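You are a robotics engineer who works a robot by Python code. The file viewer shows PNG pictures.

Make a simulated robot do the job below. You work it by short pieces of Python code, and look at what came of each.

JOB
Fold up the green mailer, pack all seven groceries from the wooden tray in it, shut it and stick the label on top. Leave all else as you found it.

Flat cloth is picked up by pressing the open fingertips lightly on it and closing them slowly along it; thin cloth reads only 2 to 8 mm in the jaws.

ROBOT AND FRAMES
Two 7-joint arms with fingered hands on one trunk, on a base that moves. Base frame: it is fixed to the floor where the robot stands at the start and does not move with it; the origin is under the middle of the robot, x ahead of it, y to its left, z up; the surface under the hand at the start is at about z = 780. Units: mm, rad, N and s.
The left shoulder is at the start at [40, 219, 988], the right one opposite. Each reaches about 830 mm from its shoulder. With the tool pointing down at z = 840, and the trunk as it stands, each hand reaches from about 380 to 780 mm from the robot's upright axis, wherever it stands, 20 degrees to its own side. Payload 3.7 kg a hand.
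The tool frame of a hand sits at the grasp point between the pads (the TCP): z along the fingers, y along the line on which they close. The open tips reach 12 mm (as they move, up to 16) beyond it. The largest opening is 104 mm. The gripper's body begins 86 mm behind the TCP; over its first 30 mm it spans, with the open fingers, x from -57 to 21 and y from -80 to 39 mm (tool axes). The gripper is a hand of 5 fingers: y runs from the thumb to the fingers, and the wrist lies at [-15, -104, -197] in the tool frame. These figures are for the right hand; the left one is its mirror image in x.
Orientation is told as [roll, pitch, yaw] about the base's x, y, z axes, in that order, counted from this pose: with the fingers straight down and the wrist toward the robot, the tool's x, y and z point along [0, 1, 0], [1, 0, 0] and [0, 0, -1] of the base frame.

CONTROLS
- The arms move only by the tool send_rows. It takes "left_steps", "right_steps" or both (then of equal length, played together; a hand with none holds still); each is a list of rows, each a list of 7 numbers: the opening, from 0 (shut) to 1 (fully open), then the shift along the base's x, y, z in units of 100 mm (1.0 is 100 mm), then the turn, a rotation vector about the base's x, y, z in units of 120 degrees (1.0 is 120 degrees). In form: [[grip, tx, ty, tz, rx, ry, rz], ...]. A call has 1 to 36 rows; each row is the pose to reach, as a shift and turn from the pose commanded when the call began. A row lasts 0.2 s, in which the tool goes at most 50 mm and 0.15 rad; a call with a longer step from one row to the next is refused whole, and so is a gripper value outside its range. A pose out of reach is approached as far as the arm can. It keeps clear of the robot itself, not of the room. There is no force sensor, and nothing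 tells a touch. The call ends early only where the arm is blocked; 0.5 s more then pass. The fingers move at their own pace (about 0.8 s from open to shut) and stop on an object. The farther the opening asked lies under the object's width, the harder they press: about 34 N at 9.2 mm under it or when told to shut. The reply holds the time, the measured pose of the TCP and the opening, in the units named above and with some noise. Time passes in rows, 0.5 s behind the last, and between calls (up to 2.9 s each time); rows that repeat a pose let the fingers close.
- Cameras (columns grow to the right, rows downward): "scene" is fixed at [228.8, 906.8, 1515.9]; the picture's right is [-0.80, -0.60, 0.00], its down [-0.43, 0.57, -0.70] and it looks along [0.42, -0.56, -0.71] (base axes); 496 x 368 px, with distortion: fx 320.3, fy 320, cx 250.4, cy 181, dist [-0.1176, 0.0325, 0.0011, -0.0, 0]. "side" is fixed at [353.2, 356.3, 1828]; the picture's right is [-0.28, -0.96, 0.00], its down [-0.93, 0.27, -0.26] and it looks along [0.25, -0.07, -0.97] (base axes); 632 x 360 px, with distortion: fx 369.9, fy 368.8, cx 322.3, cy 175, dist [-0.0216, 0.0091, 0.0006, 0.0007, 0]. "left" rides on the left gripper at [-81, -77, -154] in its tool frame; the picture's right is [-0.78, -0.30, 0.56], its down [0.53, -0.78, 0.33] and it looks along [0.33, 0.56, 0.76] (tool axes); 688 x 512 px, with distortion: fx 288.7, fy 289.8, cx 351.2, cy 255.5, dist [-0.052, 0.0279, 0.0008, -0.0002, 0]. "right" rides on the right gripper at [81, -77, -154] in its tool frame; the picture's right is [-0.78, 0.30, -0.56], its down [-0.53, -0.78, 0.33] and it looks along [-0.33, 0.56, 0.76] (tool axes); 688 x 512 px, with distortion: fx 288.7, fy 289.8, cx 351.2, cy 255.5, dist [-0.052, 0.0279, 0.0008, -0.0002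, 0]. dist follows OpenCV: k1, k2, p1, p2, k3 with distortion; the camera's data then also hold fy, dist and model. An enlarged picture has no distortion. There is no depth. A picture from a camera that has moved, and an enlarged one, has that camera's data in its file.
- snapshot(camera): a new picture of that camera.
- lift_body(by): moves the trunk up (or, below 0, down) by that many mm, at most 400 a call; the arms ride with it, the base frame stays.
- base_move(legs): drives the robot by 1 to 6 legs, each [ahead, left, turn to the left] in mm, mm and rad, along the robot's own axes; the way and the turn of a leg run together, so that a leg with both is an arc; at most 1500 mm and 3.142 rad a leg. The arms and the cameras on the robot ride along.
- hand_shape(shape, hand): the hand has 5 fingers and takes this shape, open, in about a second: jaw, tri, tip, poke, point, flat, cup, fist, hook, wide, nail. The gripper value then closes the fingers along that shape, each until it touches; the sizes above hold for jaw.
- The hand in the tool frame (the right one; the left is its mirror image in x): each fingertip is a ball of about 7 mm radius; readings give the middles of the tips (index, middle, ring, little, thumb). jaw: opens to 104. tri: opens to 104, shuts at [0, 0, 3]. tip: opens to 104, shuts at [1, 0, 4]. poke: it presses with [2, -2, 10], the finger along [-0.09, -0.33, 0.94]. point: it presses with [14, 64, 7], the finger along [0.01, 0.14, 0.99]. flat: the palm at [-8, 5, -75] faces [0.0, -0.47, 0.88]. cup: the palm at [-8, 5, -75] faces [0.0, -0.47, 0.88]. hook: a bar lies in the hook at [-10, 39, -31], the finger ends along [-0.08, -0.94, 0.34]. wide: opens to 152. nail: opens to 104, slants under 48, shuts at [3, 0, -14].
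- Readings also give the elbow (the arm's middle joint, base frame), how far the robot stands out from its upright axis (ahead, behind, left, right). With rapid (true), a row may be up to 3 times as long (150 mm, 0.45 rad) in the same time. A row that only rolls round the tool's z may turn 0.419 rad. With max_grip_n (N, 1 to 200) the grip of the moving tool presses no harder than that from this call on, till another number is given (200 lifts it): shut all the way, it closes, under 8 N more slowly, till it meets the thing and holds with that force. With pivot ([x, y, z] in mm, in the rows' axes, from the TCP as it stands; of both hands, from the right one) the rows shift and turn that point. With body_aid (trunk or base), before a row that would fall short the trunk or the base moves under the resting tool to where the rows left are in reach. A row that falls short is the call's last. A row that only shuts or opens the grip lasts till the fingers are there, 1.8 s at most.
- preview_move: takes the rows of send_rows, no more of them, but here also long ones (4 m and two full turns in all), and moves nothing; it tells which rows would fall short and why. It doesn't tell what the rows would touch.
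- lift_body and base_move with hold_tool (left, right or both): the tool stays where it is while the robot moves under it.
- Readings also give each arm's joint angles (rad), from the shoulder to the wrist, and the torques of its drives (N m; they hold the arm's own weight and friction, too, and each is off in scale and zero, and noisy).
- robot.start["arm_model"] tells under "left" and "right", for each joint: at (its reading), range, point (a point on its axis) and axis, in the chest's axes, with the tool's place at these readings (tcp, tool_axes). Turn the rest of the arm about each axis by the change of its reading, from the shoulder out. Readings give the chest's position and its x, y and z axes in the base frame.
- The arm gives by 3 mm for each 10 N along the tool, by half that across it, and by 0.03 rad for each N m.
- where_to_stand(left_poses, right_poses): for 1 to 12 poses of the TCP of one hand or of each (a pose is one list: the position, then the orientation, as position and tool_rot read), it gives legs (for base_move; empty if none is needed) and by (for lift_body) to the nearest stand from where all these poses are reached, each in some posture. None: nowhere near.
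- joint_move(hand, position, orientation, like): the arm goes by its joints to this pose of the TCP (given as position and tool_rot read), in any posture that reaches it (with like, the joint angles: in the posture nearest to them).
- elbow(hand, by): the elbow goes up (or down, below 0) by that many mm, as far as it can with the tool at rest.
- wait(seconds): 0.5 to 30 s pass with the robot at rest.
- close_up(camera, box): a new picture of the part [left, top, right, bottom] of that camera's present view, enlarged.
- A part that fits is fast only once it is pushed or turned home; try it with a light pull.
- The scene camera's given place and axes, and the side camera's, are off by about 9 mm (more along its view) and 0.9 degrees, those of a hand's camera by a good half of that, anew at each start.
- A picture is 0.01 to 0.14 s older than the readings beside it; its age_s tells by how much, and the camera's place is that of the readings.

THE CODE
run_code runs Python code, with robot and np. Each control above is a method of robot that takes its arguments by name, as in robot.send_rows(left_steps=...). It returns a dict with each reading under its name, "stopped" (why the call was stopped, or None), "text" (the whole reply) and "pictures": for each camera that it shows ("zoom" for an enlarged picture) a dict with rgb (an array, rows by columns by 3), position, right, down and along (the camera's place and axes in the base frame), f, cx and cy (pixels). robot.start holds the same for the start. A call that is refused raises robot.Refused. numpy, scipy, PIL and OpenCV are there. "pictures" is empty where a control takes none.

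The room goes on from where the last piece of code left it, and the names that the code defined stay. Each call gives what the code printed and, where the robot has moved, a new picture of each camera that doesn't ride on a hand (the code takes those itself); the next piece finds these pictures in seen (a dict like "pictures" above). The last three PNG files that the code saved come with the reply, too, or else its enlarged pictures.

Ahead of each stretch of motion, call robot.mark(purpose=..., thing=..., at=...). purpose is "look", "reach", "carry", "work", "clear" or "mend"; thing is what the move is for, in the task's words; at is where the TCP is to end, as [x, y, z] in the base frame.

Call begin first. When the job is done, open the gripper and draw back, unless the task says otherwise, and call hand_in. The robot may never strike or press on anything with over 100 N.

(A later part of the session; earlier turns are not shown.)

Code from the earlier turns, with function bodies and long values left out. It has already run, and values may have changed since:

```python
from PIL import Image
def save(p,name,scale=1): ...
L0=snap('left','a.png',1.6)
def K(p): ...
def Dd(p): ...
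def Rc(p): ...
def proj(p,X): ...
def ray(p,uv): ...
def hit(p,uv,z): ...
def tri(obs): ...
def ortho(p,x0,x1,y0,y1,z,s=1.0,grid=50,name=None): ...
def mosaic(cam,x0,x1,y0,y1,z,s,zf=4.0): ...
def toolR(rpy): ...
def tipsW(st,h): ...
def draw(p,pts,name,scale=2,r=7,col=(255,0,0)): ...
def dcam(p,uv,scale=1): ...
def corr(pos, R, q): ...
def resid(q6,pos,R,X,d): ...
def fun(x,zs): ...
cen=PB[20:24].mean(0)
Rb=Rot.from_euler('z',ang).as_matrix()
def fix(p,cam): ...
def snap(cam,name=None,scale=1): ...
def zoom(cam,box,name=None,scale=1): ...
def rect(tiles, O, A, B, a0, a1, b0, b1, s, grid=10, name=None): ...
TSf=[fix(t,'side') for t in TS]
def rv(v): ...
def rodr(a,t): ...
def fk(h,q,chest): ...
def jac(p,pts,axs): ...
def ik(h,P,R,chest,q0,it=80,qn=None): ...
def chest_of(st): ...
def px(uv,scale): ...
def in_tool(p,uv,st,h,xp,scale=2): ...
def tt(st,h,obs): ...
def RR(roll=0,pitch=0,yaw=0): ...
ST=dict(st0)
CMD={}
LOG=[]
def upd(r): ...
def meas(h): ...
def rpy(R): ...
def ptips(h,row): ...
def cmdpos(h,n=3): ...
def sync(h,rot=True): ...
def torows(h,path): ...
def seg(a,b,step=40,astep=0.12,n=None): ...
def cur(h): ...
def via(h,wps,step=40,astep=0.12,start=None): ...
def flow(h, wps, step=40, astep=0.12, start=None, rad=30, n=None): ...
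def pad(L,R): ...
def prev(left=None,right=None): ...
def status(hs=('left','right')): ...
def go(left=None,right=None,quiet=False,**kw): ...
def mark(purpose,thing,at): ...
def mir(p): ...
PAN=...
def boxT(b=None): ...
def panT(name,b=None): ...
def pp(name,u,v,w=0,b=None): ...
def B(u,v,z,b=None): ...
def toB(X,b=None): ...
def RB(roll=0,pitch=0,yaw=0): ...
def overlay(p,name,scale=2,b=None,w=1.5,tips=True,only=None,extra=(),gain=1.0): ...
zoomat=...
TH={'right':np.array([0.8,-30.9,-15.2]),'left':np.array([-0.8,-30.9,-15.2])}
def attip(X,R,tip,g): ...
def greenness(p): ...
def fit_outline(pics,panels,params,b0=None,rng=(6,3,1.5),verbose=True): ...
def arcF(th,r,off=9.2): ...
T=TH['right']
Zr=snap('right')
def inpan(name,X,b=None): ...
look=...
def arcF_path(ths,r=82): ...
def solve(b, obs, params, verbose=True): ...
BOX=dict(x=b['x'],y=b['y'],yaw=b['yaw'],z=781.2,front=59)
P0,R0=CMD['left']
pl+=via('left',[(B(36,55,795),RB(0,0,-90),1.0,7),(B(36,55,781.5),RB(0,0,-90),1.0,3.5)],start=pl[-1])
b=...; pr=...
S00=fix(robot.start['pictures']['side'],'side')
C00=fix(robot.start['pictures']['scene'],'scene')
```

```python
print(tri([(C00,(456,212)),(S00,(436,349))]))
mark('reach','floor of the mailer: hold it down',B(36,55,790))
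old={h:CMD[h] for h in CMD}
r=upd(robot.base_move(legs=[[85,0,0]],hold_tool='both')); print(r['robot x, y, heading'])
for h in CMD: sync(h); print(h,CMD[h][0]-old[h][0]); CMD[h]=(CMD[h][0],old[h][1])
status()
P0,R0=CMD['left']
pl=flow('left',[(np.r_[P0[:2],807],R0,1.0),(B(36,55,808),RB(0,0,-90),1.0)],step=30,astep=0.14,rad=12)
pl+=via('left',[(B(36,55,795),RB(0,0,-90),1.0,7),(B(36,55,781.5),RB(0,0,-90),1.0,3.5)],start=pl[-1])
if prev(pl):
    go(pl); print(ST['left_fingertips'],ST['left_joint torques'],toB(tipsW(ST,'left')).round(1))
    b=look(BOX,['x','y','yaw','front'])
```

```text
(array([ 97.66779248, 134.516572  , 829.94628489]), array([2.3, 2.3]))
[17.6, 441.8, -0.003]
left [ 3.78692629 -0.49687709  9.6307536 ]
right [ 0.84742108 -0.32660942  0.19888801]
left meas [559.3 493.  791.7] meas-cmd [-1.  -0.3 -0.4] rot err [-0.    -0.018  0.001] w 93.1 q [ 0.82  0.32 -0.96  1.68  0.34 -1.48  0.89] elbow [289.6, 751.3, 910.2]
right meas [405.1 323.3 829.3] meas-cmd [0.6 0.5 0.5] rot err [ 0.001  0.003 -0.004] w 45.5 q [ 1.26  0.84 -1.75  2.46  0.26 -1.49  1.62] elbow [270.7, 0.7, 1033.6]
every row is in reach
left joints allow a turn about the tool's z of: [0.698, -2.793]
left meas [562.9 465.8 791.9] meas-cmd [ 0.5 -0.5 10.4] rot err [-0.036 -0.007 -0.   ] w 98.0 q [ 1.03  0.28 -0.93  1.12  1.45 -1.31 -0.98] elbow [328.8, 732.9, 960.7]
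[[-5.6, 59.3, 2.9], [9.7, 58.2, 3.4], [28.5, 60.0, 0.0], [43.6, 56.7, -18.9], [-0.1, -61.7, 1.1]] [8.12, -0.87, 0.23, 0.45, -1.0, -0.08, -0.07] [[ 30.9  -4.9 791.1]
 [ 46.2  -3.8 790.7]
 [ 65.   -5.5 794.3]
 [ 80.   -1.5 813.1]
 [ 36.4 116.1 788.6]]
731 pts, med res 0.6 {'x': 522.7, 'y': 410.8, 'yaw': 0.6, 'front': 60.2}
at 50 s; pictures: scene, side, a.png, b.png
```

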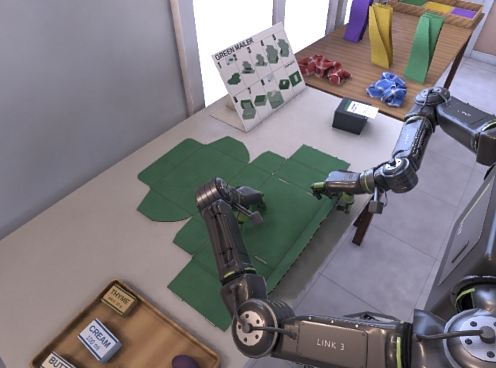

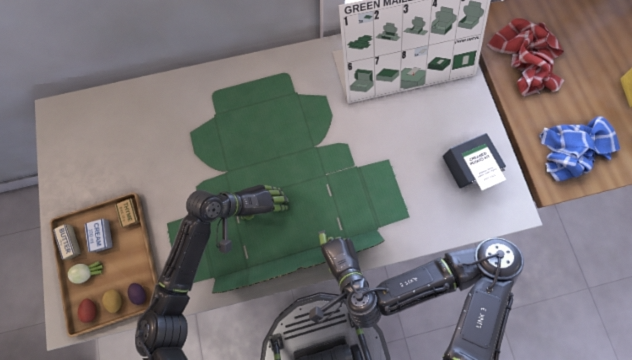

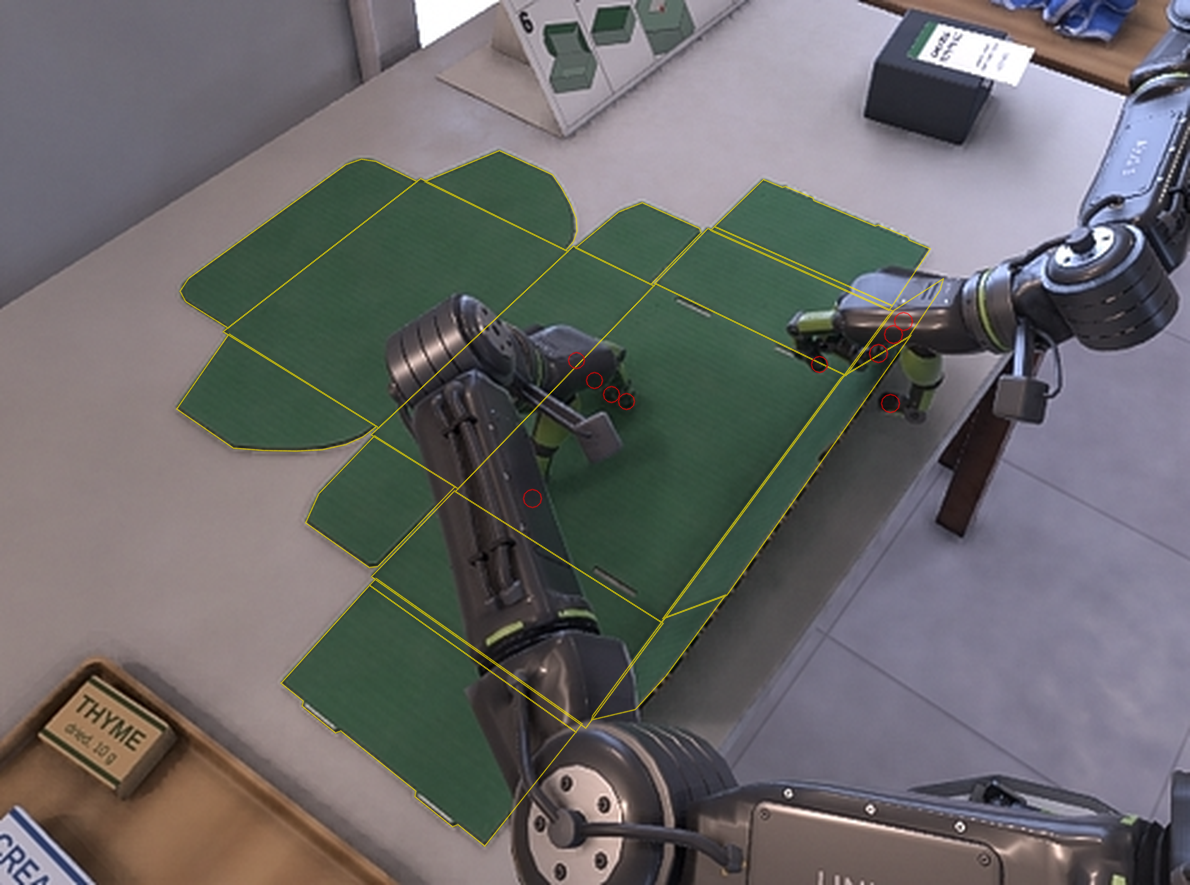

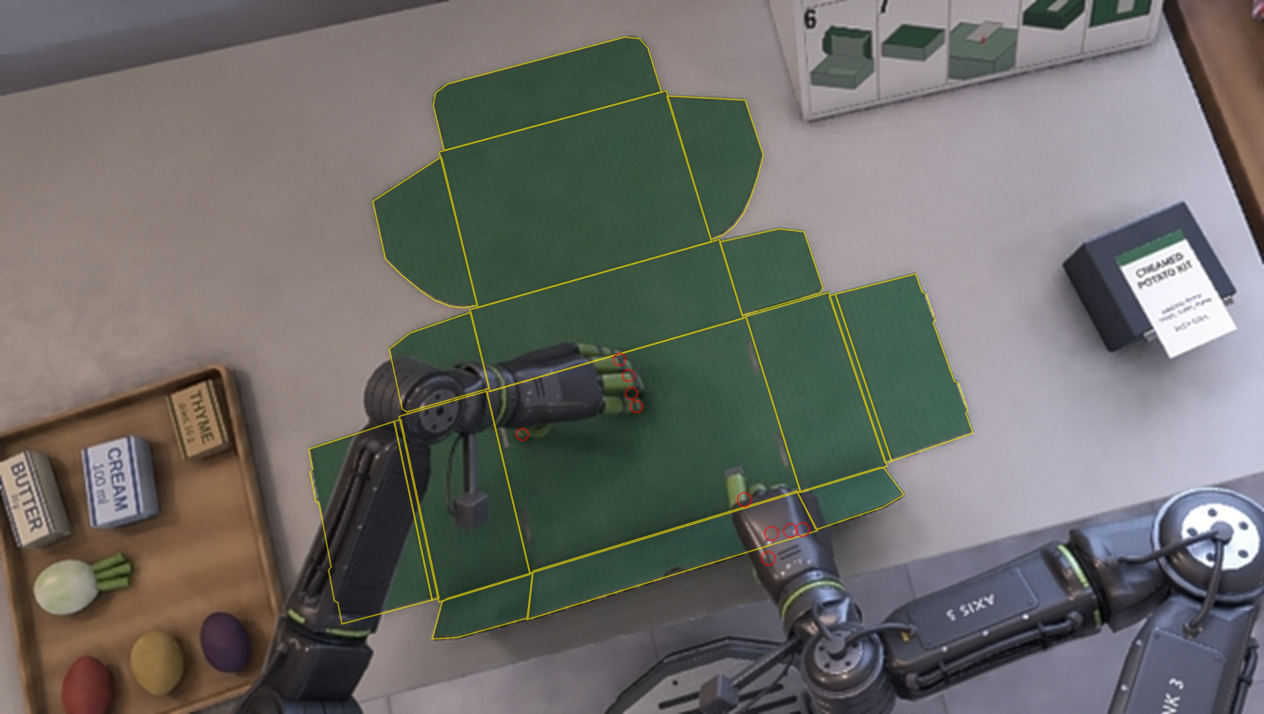

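```python
BOX=dict(x=b['x'],y=b['y'],yaw=b['yaw'],z=781.2,front=60)
v0=toB(CMD['right'][0]+CMD['right'][1]@T)[1]
pr=arcF_path([56,66,78,90,102,114,125,135,143,148,151])
if prev(None,pr):
    mark('work','front wall of the mailer: fold over',pr[-1][0]); go(None,pr); status(['left'])
    print(ST['right_fingertips'],ST['right_joint torques'],ST['time'])
    Z150=snap('right'); Z150c=zoom('scene',[130,95,380,340]); overlay(Z150,'c.png',1.8,b=dict(BOX,front=150))
    pr=arcF_path([143,130,116,102,89,77,68,63])
    mark('clear','front wall of the mailer',pr[-1][0]); go(None,pr); print(ST['time'])
    b=look(dict(BOX,front=75),['x','y','yaw'])
    overlay(Zr,'a.png',1.8,b=b)
```

```text
every row is in reach
right joints allow a turn about the tool's z of: [1.92, -0.873]
right meas [525.3 323.1 828.7] meas-cmd [-2.1 -0.9  8.1] rot err [-0.     0.003 -0.001] w 45.0 q [ 1.33  0.76 -1.67  2.04  0.44 -1.18  1.43] elbow [293.6, 19.8, 1051.4]
left meas [563.4 464.  792.8] meas-cmd [ 1.  -2.3 11.3] rot err [-0.03  -0.014  0.005] w 98.3 q [ 1.02  0.28 -0.94  1.11  1.44 -1.3  -0.98] elbow [329.9, 733.5, 960.5]
[[1.5, 30.6, -13.9], [-9.1, -3.9, -46.0], [-25.4, -6.6, -55.2], [-36.2, -8.5, -62.0], [-0.6, -29.5, -14.5]] [10.47, 0.97, 3.7, -1.9, -0.89, 0.27, 0.11] 52.6
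right joints allow a turn about the tool's z of: [1.222, -1.222]
right meas [413.7 322.5 840.7] meas-cmd [-1.  -0.4 -0.9] rot err [ 0.001 -0.002 -0.005] w 45.9 q [ 1.28  0.84 -1.7   2.45  0.32 -1.48  1.59] elbow [270.9, 0.5, 1041.7]
54.6
713 pts, med res 0.65 {'x': 529.7, 'y': 408.4, 'yaw': 3.0}
at 55 s; pictures: scene, side, c.png, b.png, a.png
```

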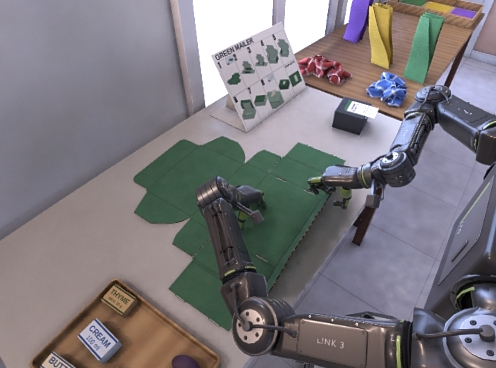

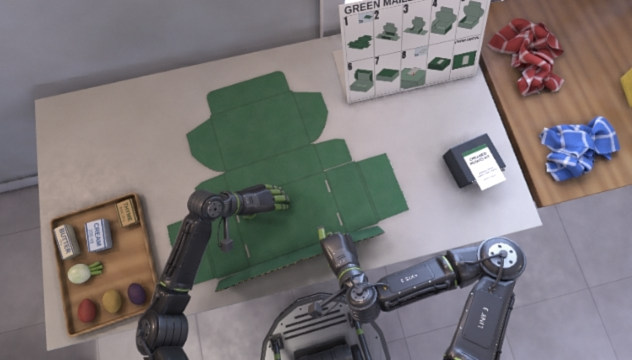

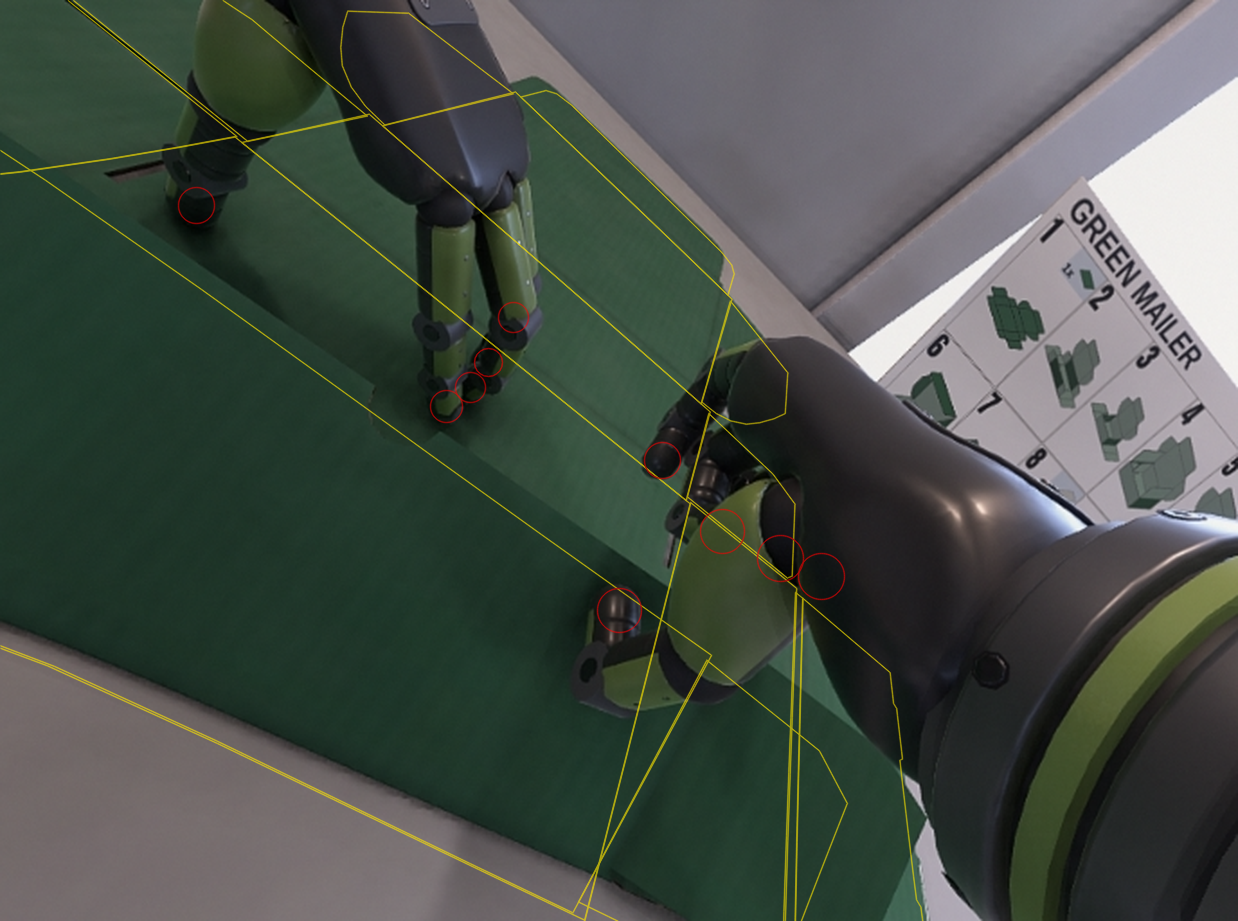

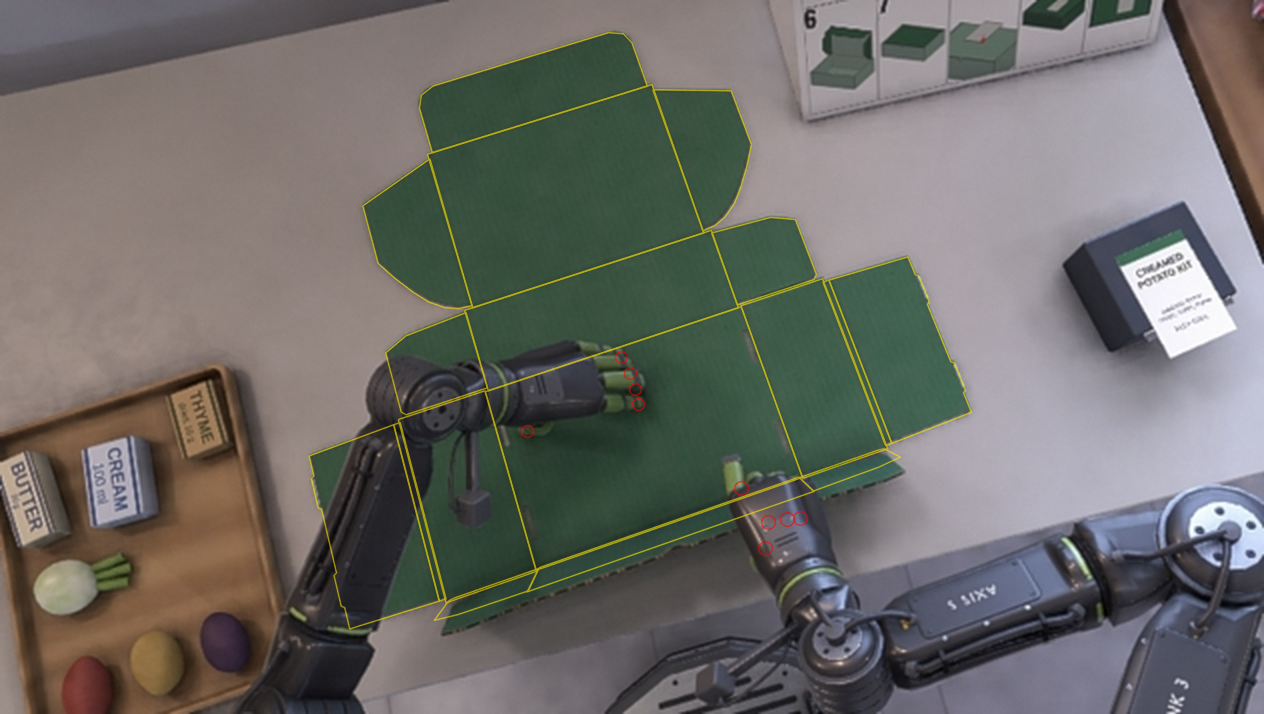

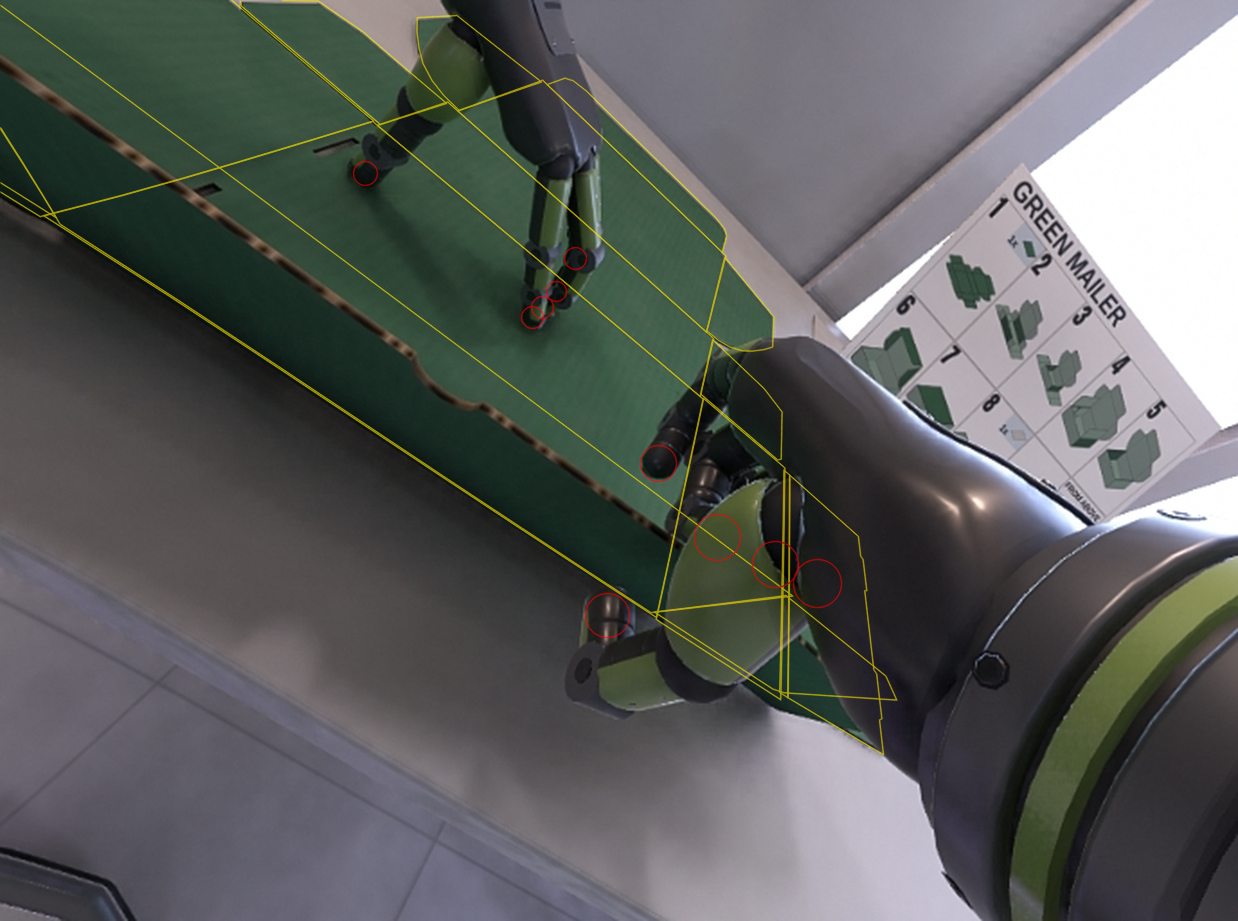

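```python
BOX=dict(x=b['x'],y=b['y'],yaw=b['yaw'],z=781.2)
_=solve(dict(BOX,front=66),[(Zr,1.8,'front',(-189.5,-11),(484,408)),(Zr,1.8,'front',(-189.5,11),(413,353))],['front'])
b150=fit_outline([Z150c,Z150],[k for k in PAN if k not in('front','efl','efr','floor')],['x','y','z','yaw','roll','pitch'],dict(BOX,front=140))
b150=solve(b150,[(Z150,1.8,'front',(-189.5,-11),(442,434)),(Z150,1.8,'front',(-189.5,11),(373,388))],['front'])
overlay(Z150c,'a.png',2.4,b=b150,tips=False); overlay(Z150,'b.png',1.8,b=b150,tips=False)
print(ST['right_joint torques'])
```

```text
{'front': 69.2} res 1.8
339 pts, med res 0.35 {'x': 530.1, 'y': 407.5, 'z': 781.8, 'yaw': 3.1, 'roll': 0.2, 'pitch': 0.2}
{'front': 136.1} res 0.8
[10.44, 0.56, 4.78, 2.22, -0.86, -0.16, 0.08]
at 55 s; pictures: a.png, b.png
```

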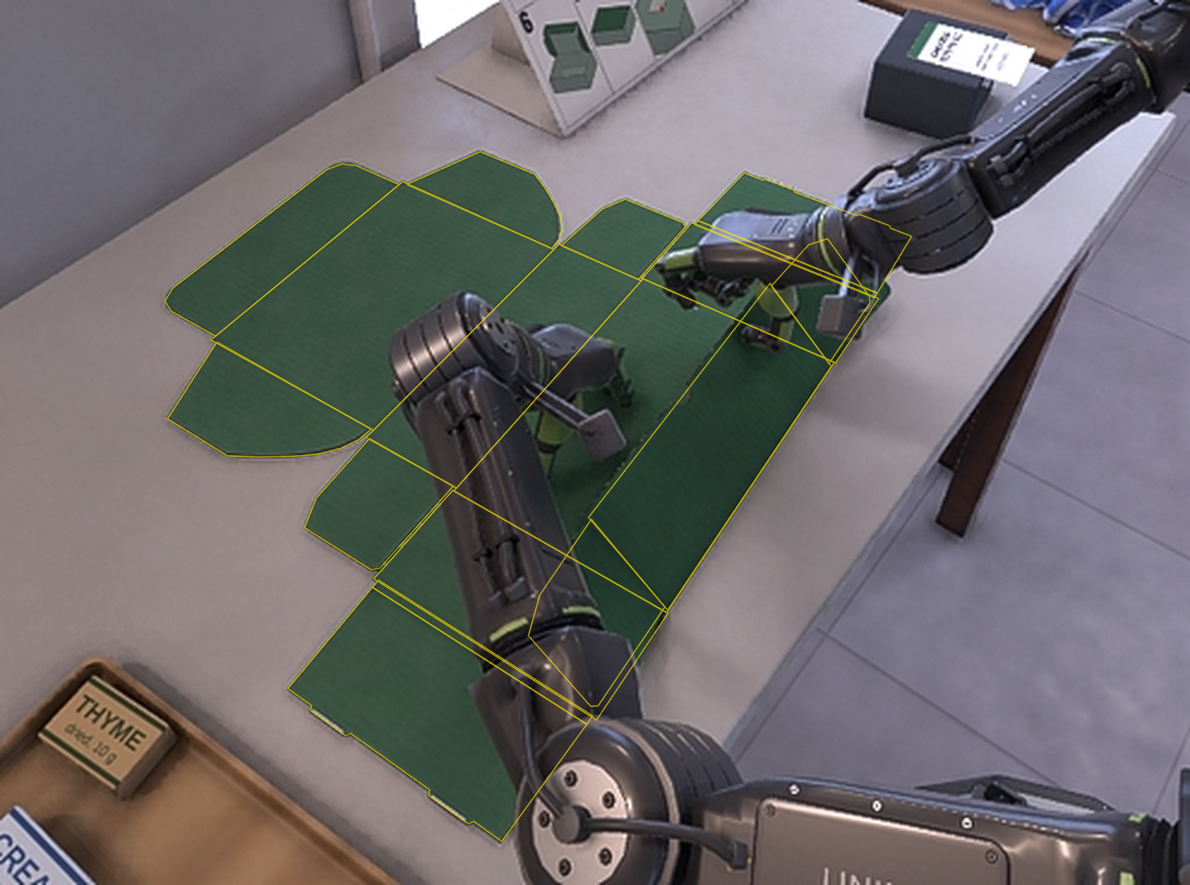

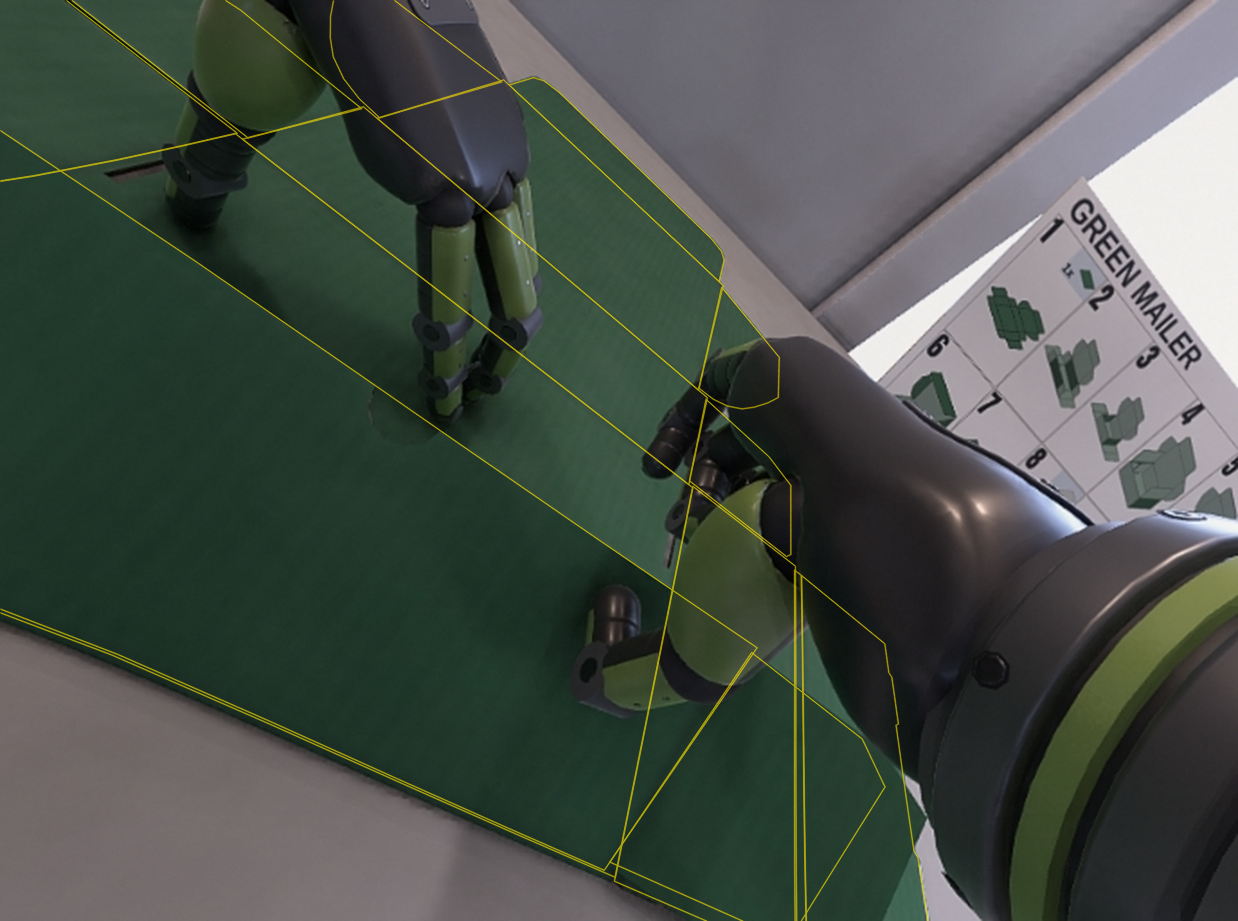

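```python
BOX['front']=68.5
tl=tipsW(ST,'left'); tr=tipsW(ST,'right')
def crop(p,X,r,name,out=900,gain=1.0):
    q=proj(p,X)[0]; dep=(X-p['position'])@Rc(p)[2]; h=r*p['f']/dep
    im=Image.fromarray(np.clip((p['rgb']/255.)**(1/gain)*255,0,255).astype('uint8')).crop((int(q[0]-h),int(q[1]-h),int(q[0]+h),int(q[1]+h))).resize((out,out),Image.BICUBIC)
    if name: im.save(name)
    return im
ims=[crop(zoomat('right',tl[4],10),tl[4],20,None,600,1.6),crop(zoomat('right',tl[0],10),tl[0]+[10,0,5],25,None,600,1.6),crop(zoomat('scene',tr[4],10),tr[4],20,None,600,1.6),crop(zoomat('left',tl[4],10),tl[4],20,None,600,1.6)]
W=Image.new('RGB',(1200,1200)); [W.paste(im,(600*(i%2),600*(i//2))) for i,im in enumerate(ims)]; W.save('a.png')
Zs=zoom('side',[190,200,410,310]); overlay(Zs,'b.png',2,tips=False)
```

```text
at 55 s; pictures: a.png, b.png
```

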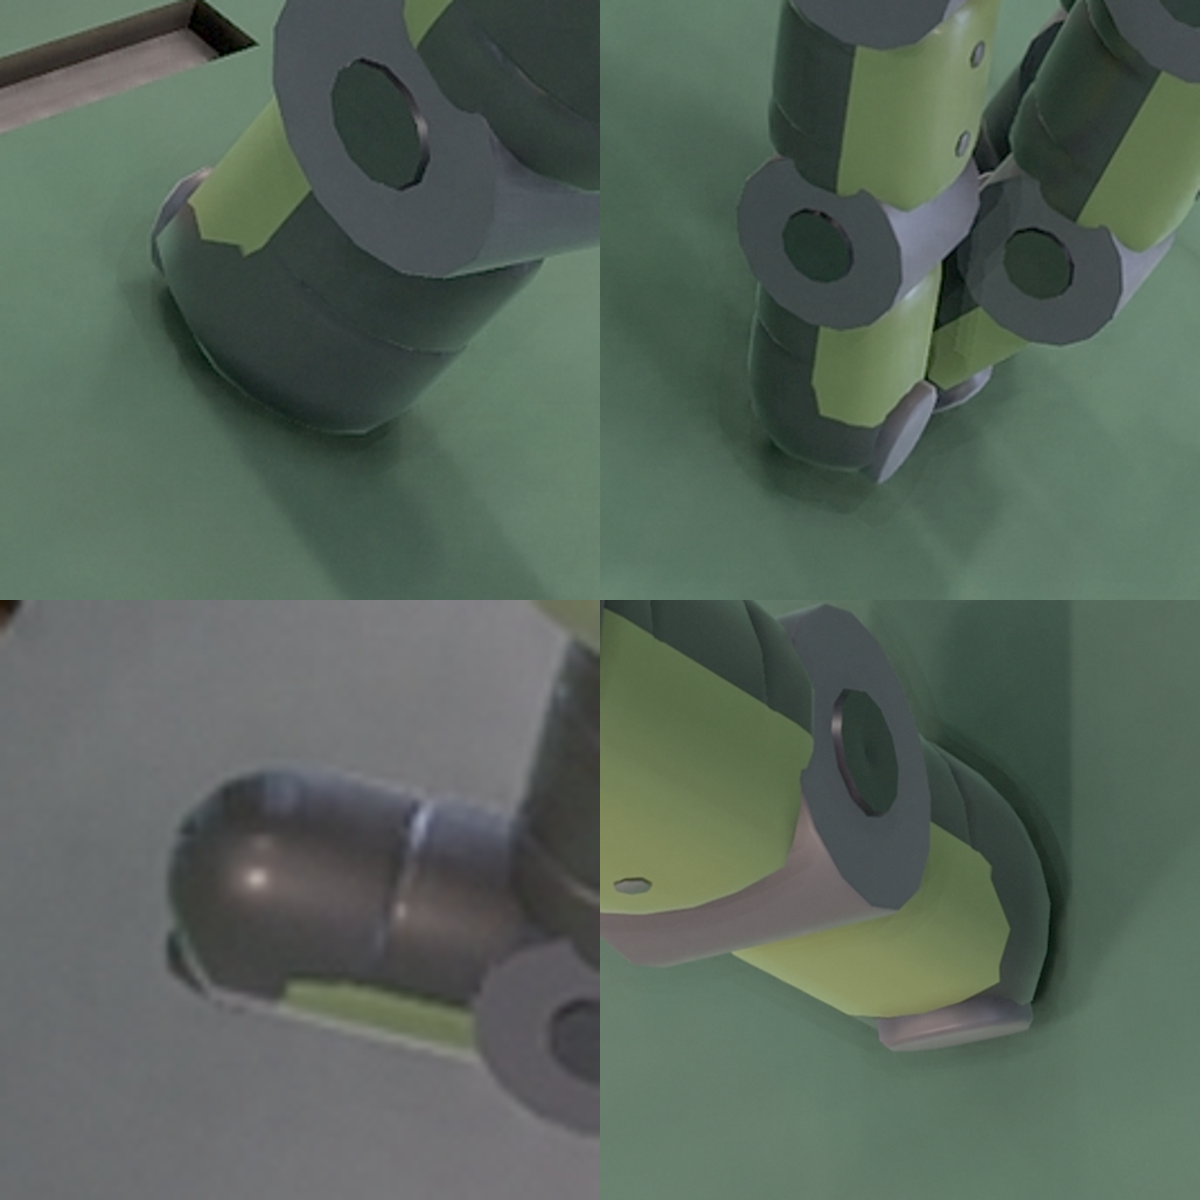

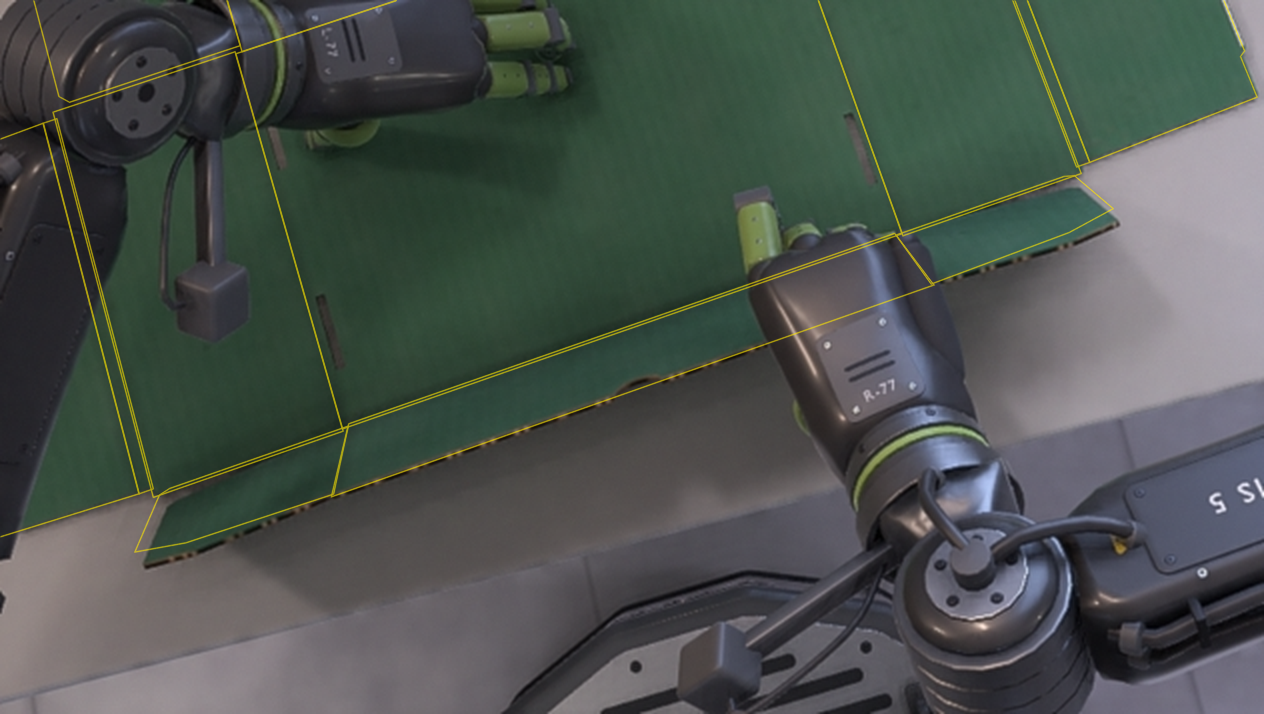

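```python
BOX.update(efl=-5,efr=-5)
def spheres(a,b,r0,r1=None,step=5):
    a=np.array(a,float);b=np.array(b,float); r1=r0 if r1 is None else r1; n=max(2,int(np.linalg.norm(b-a)/step)+1); s=np.linspace(0,1,n)[:,None]
    return np.c_[a+(b-a)*s,r0+(r1-r0)*s]
def chain(pts,rs): return np.vstack([spheres(a,b,r0,r1) for a,b,r0,r1 in zip(pts[:-1],pts[1:],rs[:-1],rs[1:])])
MCP=[(12,31,-79),(-8,35,-80),(-28,33,-80),(-47,27,-78)]
CURL={'middle':[MCP[1],(-8,35,-34),(-8,5,-34),(-9,-4,-46)],'ring':[MCP[2],(-27,33,-38),(-26,4,-41),(-25,-7,-54)],'little':[MCP[3],(-42,25,-45),(-39,3,-48),(-37,-9,-61)]}
KEY={'nail':{1.0:dict(index=[MCP[0],(7,44,-36),(2,53,-12),(0,58,3)],thumb=[(0,-26,-84),(0,-42,-46),(0,-53,-20),(0,-59,2)],**CURL),
             0.44:dict(index=[MCP[0],(7,59,-46),(3,48,-23),(1.5,30.6,-14)],thumb=[(0,-31,-81),(0,-44,-53),(0,-51,-26),(0.8,-30.9,-15.2)],**CURL),
             0.0:dict(index=[MCP[0],(7,42,-38),(4,25,-22),(3,8,-14)],thumb=[(0,-22,-82),(0,-27,-50),(0,-29,-24),(3,-8,-14)],**CURL)},
     'jaw':{1.0:dict(index=[MCP[0],(8,44,-36),(6,53,-12),(6,58,3)],middle=[MCP[1],(-10,63,-42),(-11,65,-12),(-11,59,4)],ring=[MCP[2],(-28,54,-41),(-28,59,-16),(-28,60,0)],little=[MCP[3],(-45,42,-50),(-44,51,-32),(-43,57,-19)],thumb=[(0,-26,-84),(0,-42,-46),(0,-53,-20),(0,-59,2)]),
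            0.0:dict(index=[MCP[0],(8,23,-34),(6,14,-10),(6,7,4)],middle=[MCP[1],(-10,37,-33),(-11,19,-8),(-11,7,4)],ring=[MCP[2],(-28,30,-36),(-27,17,-13),(-27,8,0)],little=[MCP[3],(-45,24,-44),(-43,17,-25),(-42,10,-12)],thumb=[(0,-20,-82),(0,-19,-46),(0,-15,-19),(0,-8,3)])},
     'poke':{1.0:dict(index=[MCP[0],(7,17,-36),(4,6,-12),(2.6,0.3,3.4)],thumb=[(5,-26,-84),(8,-25,-55),(5,-8,-45),(-5,8,-45)],**CURL)}}
def handS(h,shape,g):
    ks=sorted(KEY[shape]); k0=max([k for k in ks if k<=g] or [ks[0]]); k1=min([k for k in ks if k>=g] or [ks[-1]]); s=0 if k0==k1 else (g-k0)/(k1-k0); out={}
    for f in KEY[shape][k0]:
        pts=np.array(KEY[shape][k0][f],float)*(1-s)+s*np.array(KEY[shape][k1][f],float)
        out[f]=chain(pts,[17,11,9,7.6] if f=='thumb' else [9,8.5,7.8,7])
    out['palm']=np.vstack([spheres((x,22,-86),(xx,-45,-121),16,24,8) for x,xx in((7,-5),(-8,-12),(-25,-18),(-42,-27))])
    out['wrist']=np.vstack([spheres((-15,-58,-136),(-15,-104,-197),34,50,10),spheres((-15,-104,-197),(-15,-104,-197),56)])
    out['cam']=np.vstack([spheres((20,-84,-171),(70,-84,-171),8),spheres((84,-84,-171),(84,-84,-171),23)])
    if h=='left':
        for v in out.values(): v[:,0]*=-1
    return out
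def worldS(h,shape,w):
    return {k:np.c_[np.array(w[0])+v[:,:3]@w[1].T,v[:,3]] for k,v in handS(h,shape,w[2]).items()}
def pandist(n,X,b):
    Q=inpan(n,X,b); poly=np.array(PAN[n][3],float); A=poly; C=np.roll(poly,-1,0); E=C-A
    t=np.clip(((Q[:,None,:2]-A)*E).sum(2)/(E*E).sum(1),0,1); d=np.linalg.norm(Q[:,None,:2]-A-t[...,None]*E,axis=2).min(1)
    cr=((A[:,1]>Q[:,1:2])!=(C[:,1]>Q[:,1:2]))&(Q[:,0:1]<E[:,0]*(Q[:,1:2]-A[:,1])/(E[:,1]+1e-12)+A[:,0]); d[cr.sum(1)%2==1]=0
    return np.hypot(d,np.maximum(np.abs(Q[:,2])-1.5,0))
def clear(h,shape,w,b=None,lim=12,other=None,skip=()):
    S=worldS(h,shape,w); res=[]
    for k,v in S.items():
        for n in PAN:
            if n in skip: continue
            d=(pandist(n,v[:,:3],b)-v[:,3]).min()
            if d<lim: res.append((round(float(d),1),k,n))
        m=v[:,0]>320
        if m.any():
            d=(v[m,2]-v[m,3]-779.7).min()
            if d<lim: res.append((round(float(d),1),k,'table'))
        if other is not None:
            for kk,o in other.items():
                d=(np.linalg.norm(v[:,None,:3]-o[None,:,:3],axis=2)-v[:,3:4]-o[None,:,3]).min()
                if d<lim+15: res.append((round(float(d),1),k,'other '+kk))
    return sorted(res)
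def ikp(h,w,bx=None,q0=None):
    ch=chest_of(ST)
    if bx is not None: ch=(ch[0]+[bx,0,0],ch[1])
    q,ep,er,pts=ik(h,np.array(w[0]),w[1],ch,q0 if q0 is not None else ST[h+'_joint angles'],120); return q.round(2),round(ep,1),round(er,2),pts[3].round(0)
# true outline of the flap
im=rect(TSf,cen,Rb[:,0],Rb[:,1],180,290,-230,-120,7,10,'a.png')
for yaw in(45,55):
  w=attip(B(246,-209,788),RB(0,-12,yaw),TH['right'],0.44)
  for bx in(90,110,130): print(yaw,bx,ikp('right',w,bx))
print(clear('right','nail',w)); print(clear('left','jaw',(meas('left')[0],meas('left')[1],1.0)))
```

```text
45 90 (array([ 1.26,  0.34, -1.34,  0.39, -1.  ,  0.86,  1.95]), np.float64(0.0), np.float64(0.0), array([ 439.,  131., 1019.]))
45 110 (array([ 1.27,  0.5 , -1.48,  0.69, -0.96,  0.73,  2.09]), np.float64(0.0), np.float64(0.0), array([ 442.,   85., 1023.]))
45 130 (array([ 1.3 ,  0.6 , -1.59,  0.89, -0.93,  0.64,  2.17]), np.float64(0.0), np.float64(0.0), array([ 450.,   57., 1032.]))
55 90 (array([ 1.27,  0.34, -1.38,  0.36, -0.89,  1.  ,  1.78]), np.float64(15.8), np.float64(0.01), array([ 451.,  175., 1026.]))
55 110 (array([ 1.25,  0.37, -1.31,  0.42, -0.97,  0.99,  1.81]), np.float64(0.0), np.float64(0.0), array([ 456.,  122., 1017.]))
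55 130 (array([ 1.24,  0.52, -1.4 ,  0.71, -0.95,  0.88,  1.93]), np.float64(0.0), np.float64(0.0), array([ 457.,   79., 1017.]))
[(0.7, 'thumb', 'table'), (1.3, 'thumb', 'flr'), (9.9, 'index', 'flr')]
[(-3.4, 'thumb', 'floor'), (-0.8, 'middle', 'floor'), (-0.4, 'thumb', 'table'), (-0.0, 'index', 'floor'), (2.2, 'middle', 'table'), (3.0, 'index', 'table'), (3.4, 'ring', 'floor'), (6.4, 'ring', 'table')]
at 55 s; pictures: a.png
```

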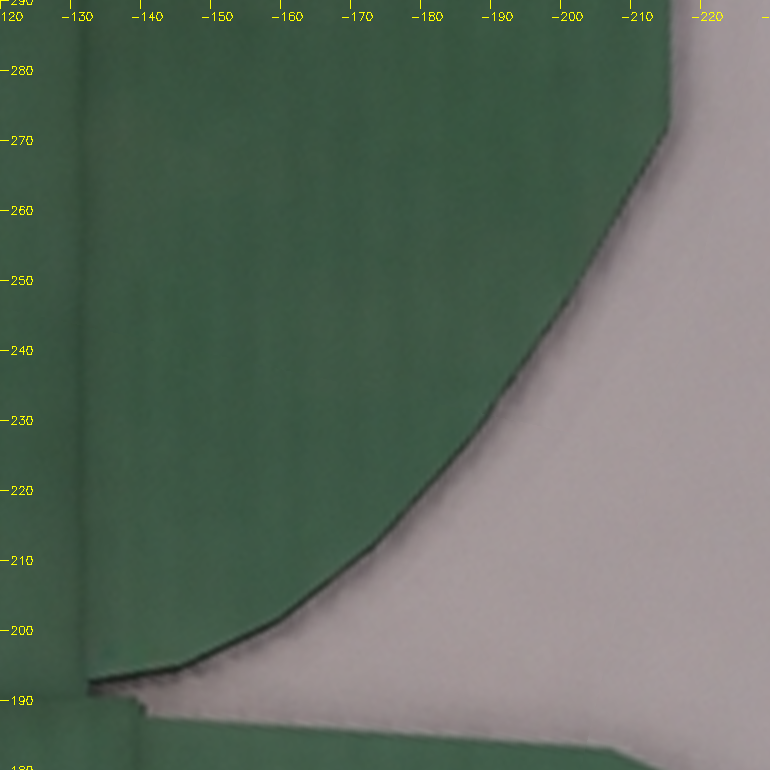

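```python
flap=[(193,131.5),(195.3,146),(202,160),(212.5,173.5),(227,187),(247,201),(272,215.7),(343,216),(373,133),(373,131.5)]
PAN['fll']=PAN['fll'][:3]+(flap,); PAN['flr']=PAN['flr'][:3]+(mir(flap),)
def greg(h,l):
    q=l[h+'_joint angles']; p,R,pts,axs=fk(h,q,chest_of(l)); g=np.array([0,0,9.81])
    ms=[(pts[2],2),(0.5*(pts[2]+pts[3]),3),(pts[3],3),(0.5*(pts[3]+pts[5]),5),(pts[5],5),(p+R@np.array([-10 if h=='right' else 10,-30,-110]),7)]
    return np.array([[axs[j]@np.cross((c-pts[j])/1000,g) if j<n else 0 for c,n in ms] for j in range(7)])
def forceof(h,l,X,W):
    q=l[h+'_joint angles']; p,R,pts,axs=fk(h,q,chest_of(l)); Jt=np.cross(axs,(X-pts)/1000)
    d=np.array(l[h+'_joint torques'])-greg(h,l)@W[:6]-W[6:]; w=1/np.array([.6,.6,.4,.4,.15,.15,.08])
    return np.linalg.lstsq(Jt*w[:,None],d*w,rcond=None)[0]
LG=[l for l in LOG if 'right_joint torques' in l]
print([(i,l['time']) for i,l in enumerate(LG)])
def fitG(h,ls):
    A=np.vstack([np.c_[greg(h,l),np.eye(7)] for l in ls]); y=np.concatenate([l[h+'_joint torques'] for l in ls]); w=np.tile(1/np.array([.6,.6,.4,.4,.15,.15,.08]),len(ls))
    W=np.linalg.lstsq(np.r_[A*w[:,None],np.diag([0.3]*6+[2]*7)],np.r_[y*w,np.zeros(13)],rcond=None)[0]; print(W.round(2),np.std((A@W-y).reshape(-1,7),0).round(2)); return W
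free=[l for l in LG if l['time']<20 or 36<l['time']<51 or l['time']>54]
WR=fitG('right',free)
for l in LG[4:]: print(l['time'],forceof('right',l,tipsW(l,'right')[4],WR).round(1))
```

```text
[(0, 2.0), (1, 5.5), (2, 10.7), (3, 11.6), (4, 15.4), (5, 17.1), (6, 18.6), (7, 20.9), (8, 27.9), (9, 32.7), (10, 34.8), (11, 36.7), (12, 43.8), (13, 49.0), (14, 52.6), (15, 54.6)]
[-0.32  0.85  2.02  0.3   0.82  0.98  0.13 -0.08 -0.2   0.07 -0.07 -0.13
  0.04] [0.35 0.37 0.16 0.19 0.05 0.07 0.03]
15.4 [ 0.6  0.3 -0.7]
17.1 [-0.3 -0.3 -0. ]
18.6 [-0.   0.  -0.4]
20.9 [3.7 1.4 4.1]
27.9 [3.2 1.9 3.3]
32.7 [ 3.4  0.3 -0. ]
34.8 [ 0.  -0.5  0.6]
36.7 [-0.1 -0.2  0.4]
43.8 [ 0.5 -0.1 -0.2]
49.0 [-0.3  0.1  0.4]
52.6 [ 10.1   3.2 -13.5]
54.6 [-0.2  0.1 -0.3]
at 55 s; pictures: none, as the robot has not moved
```

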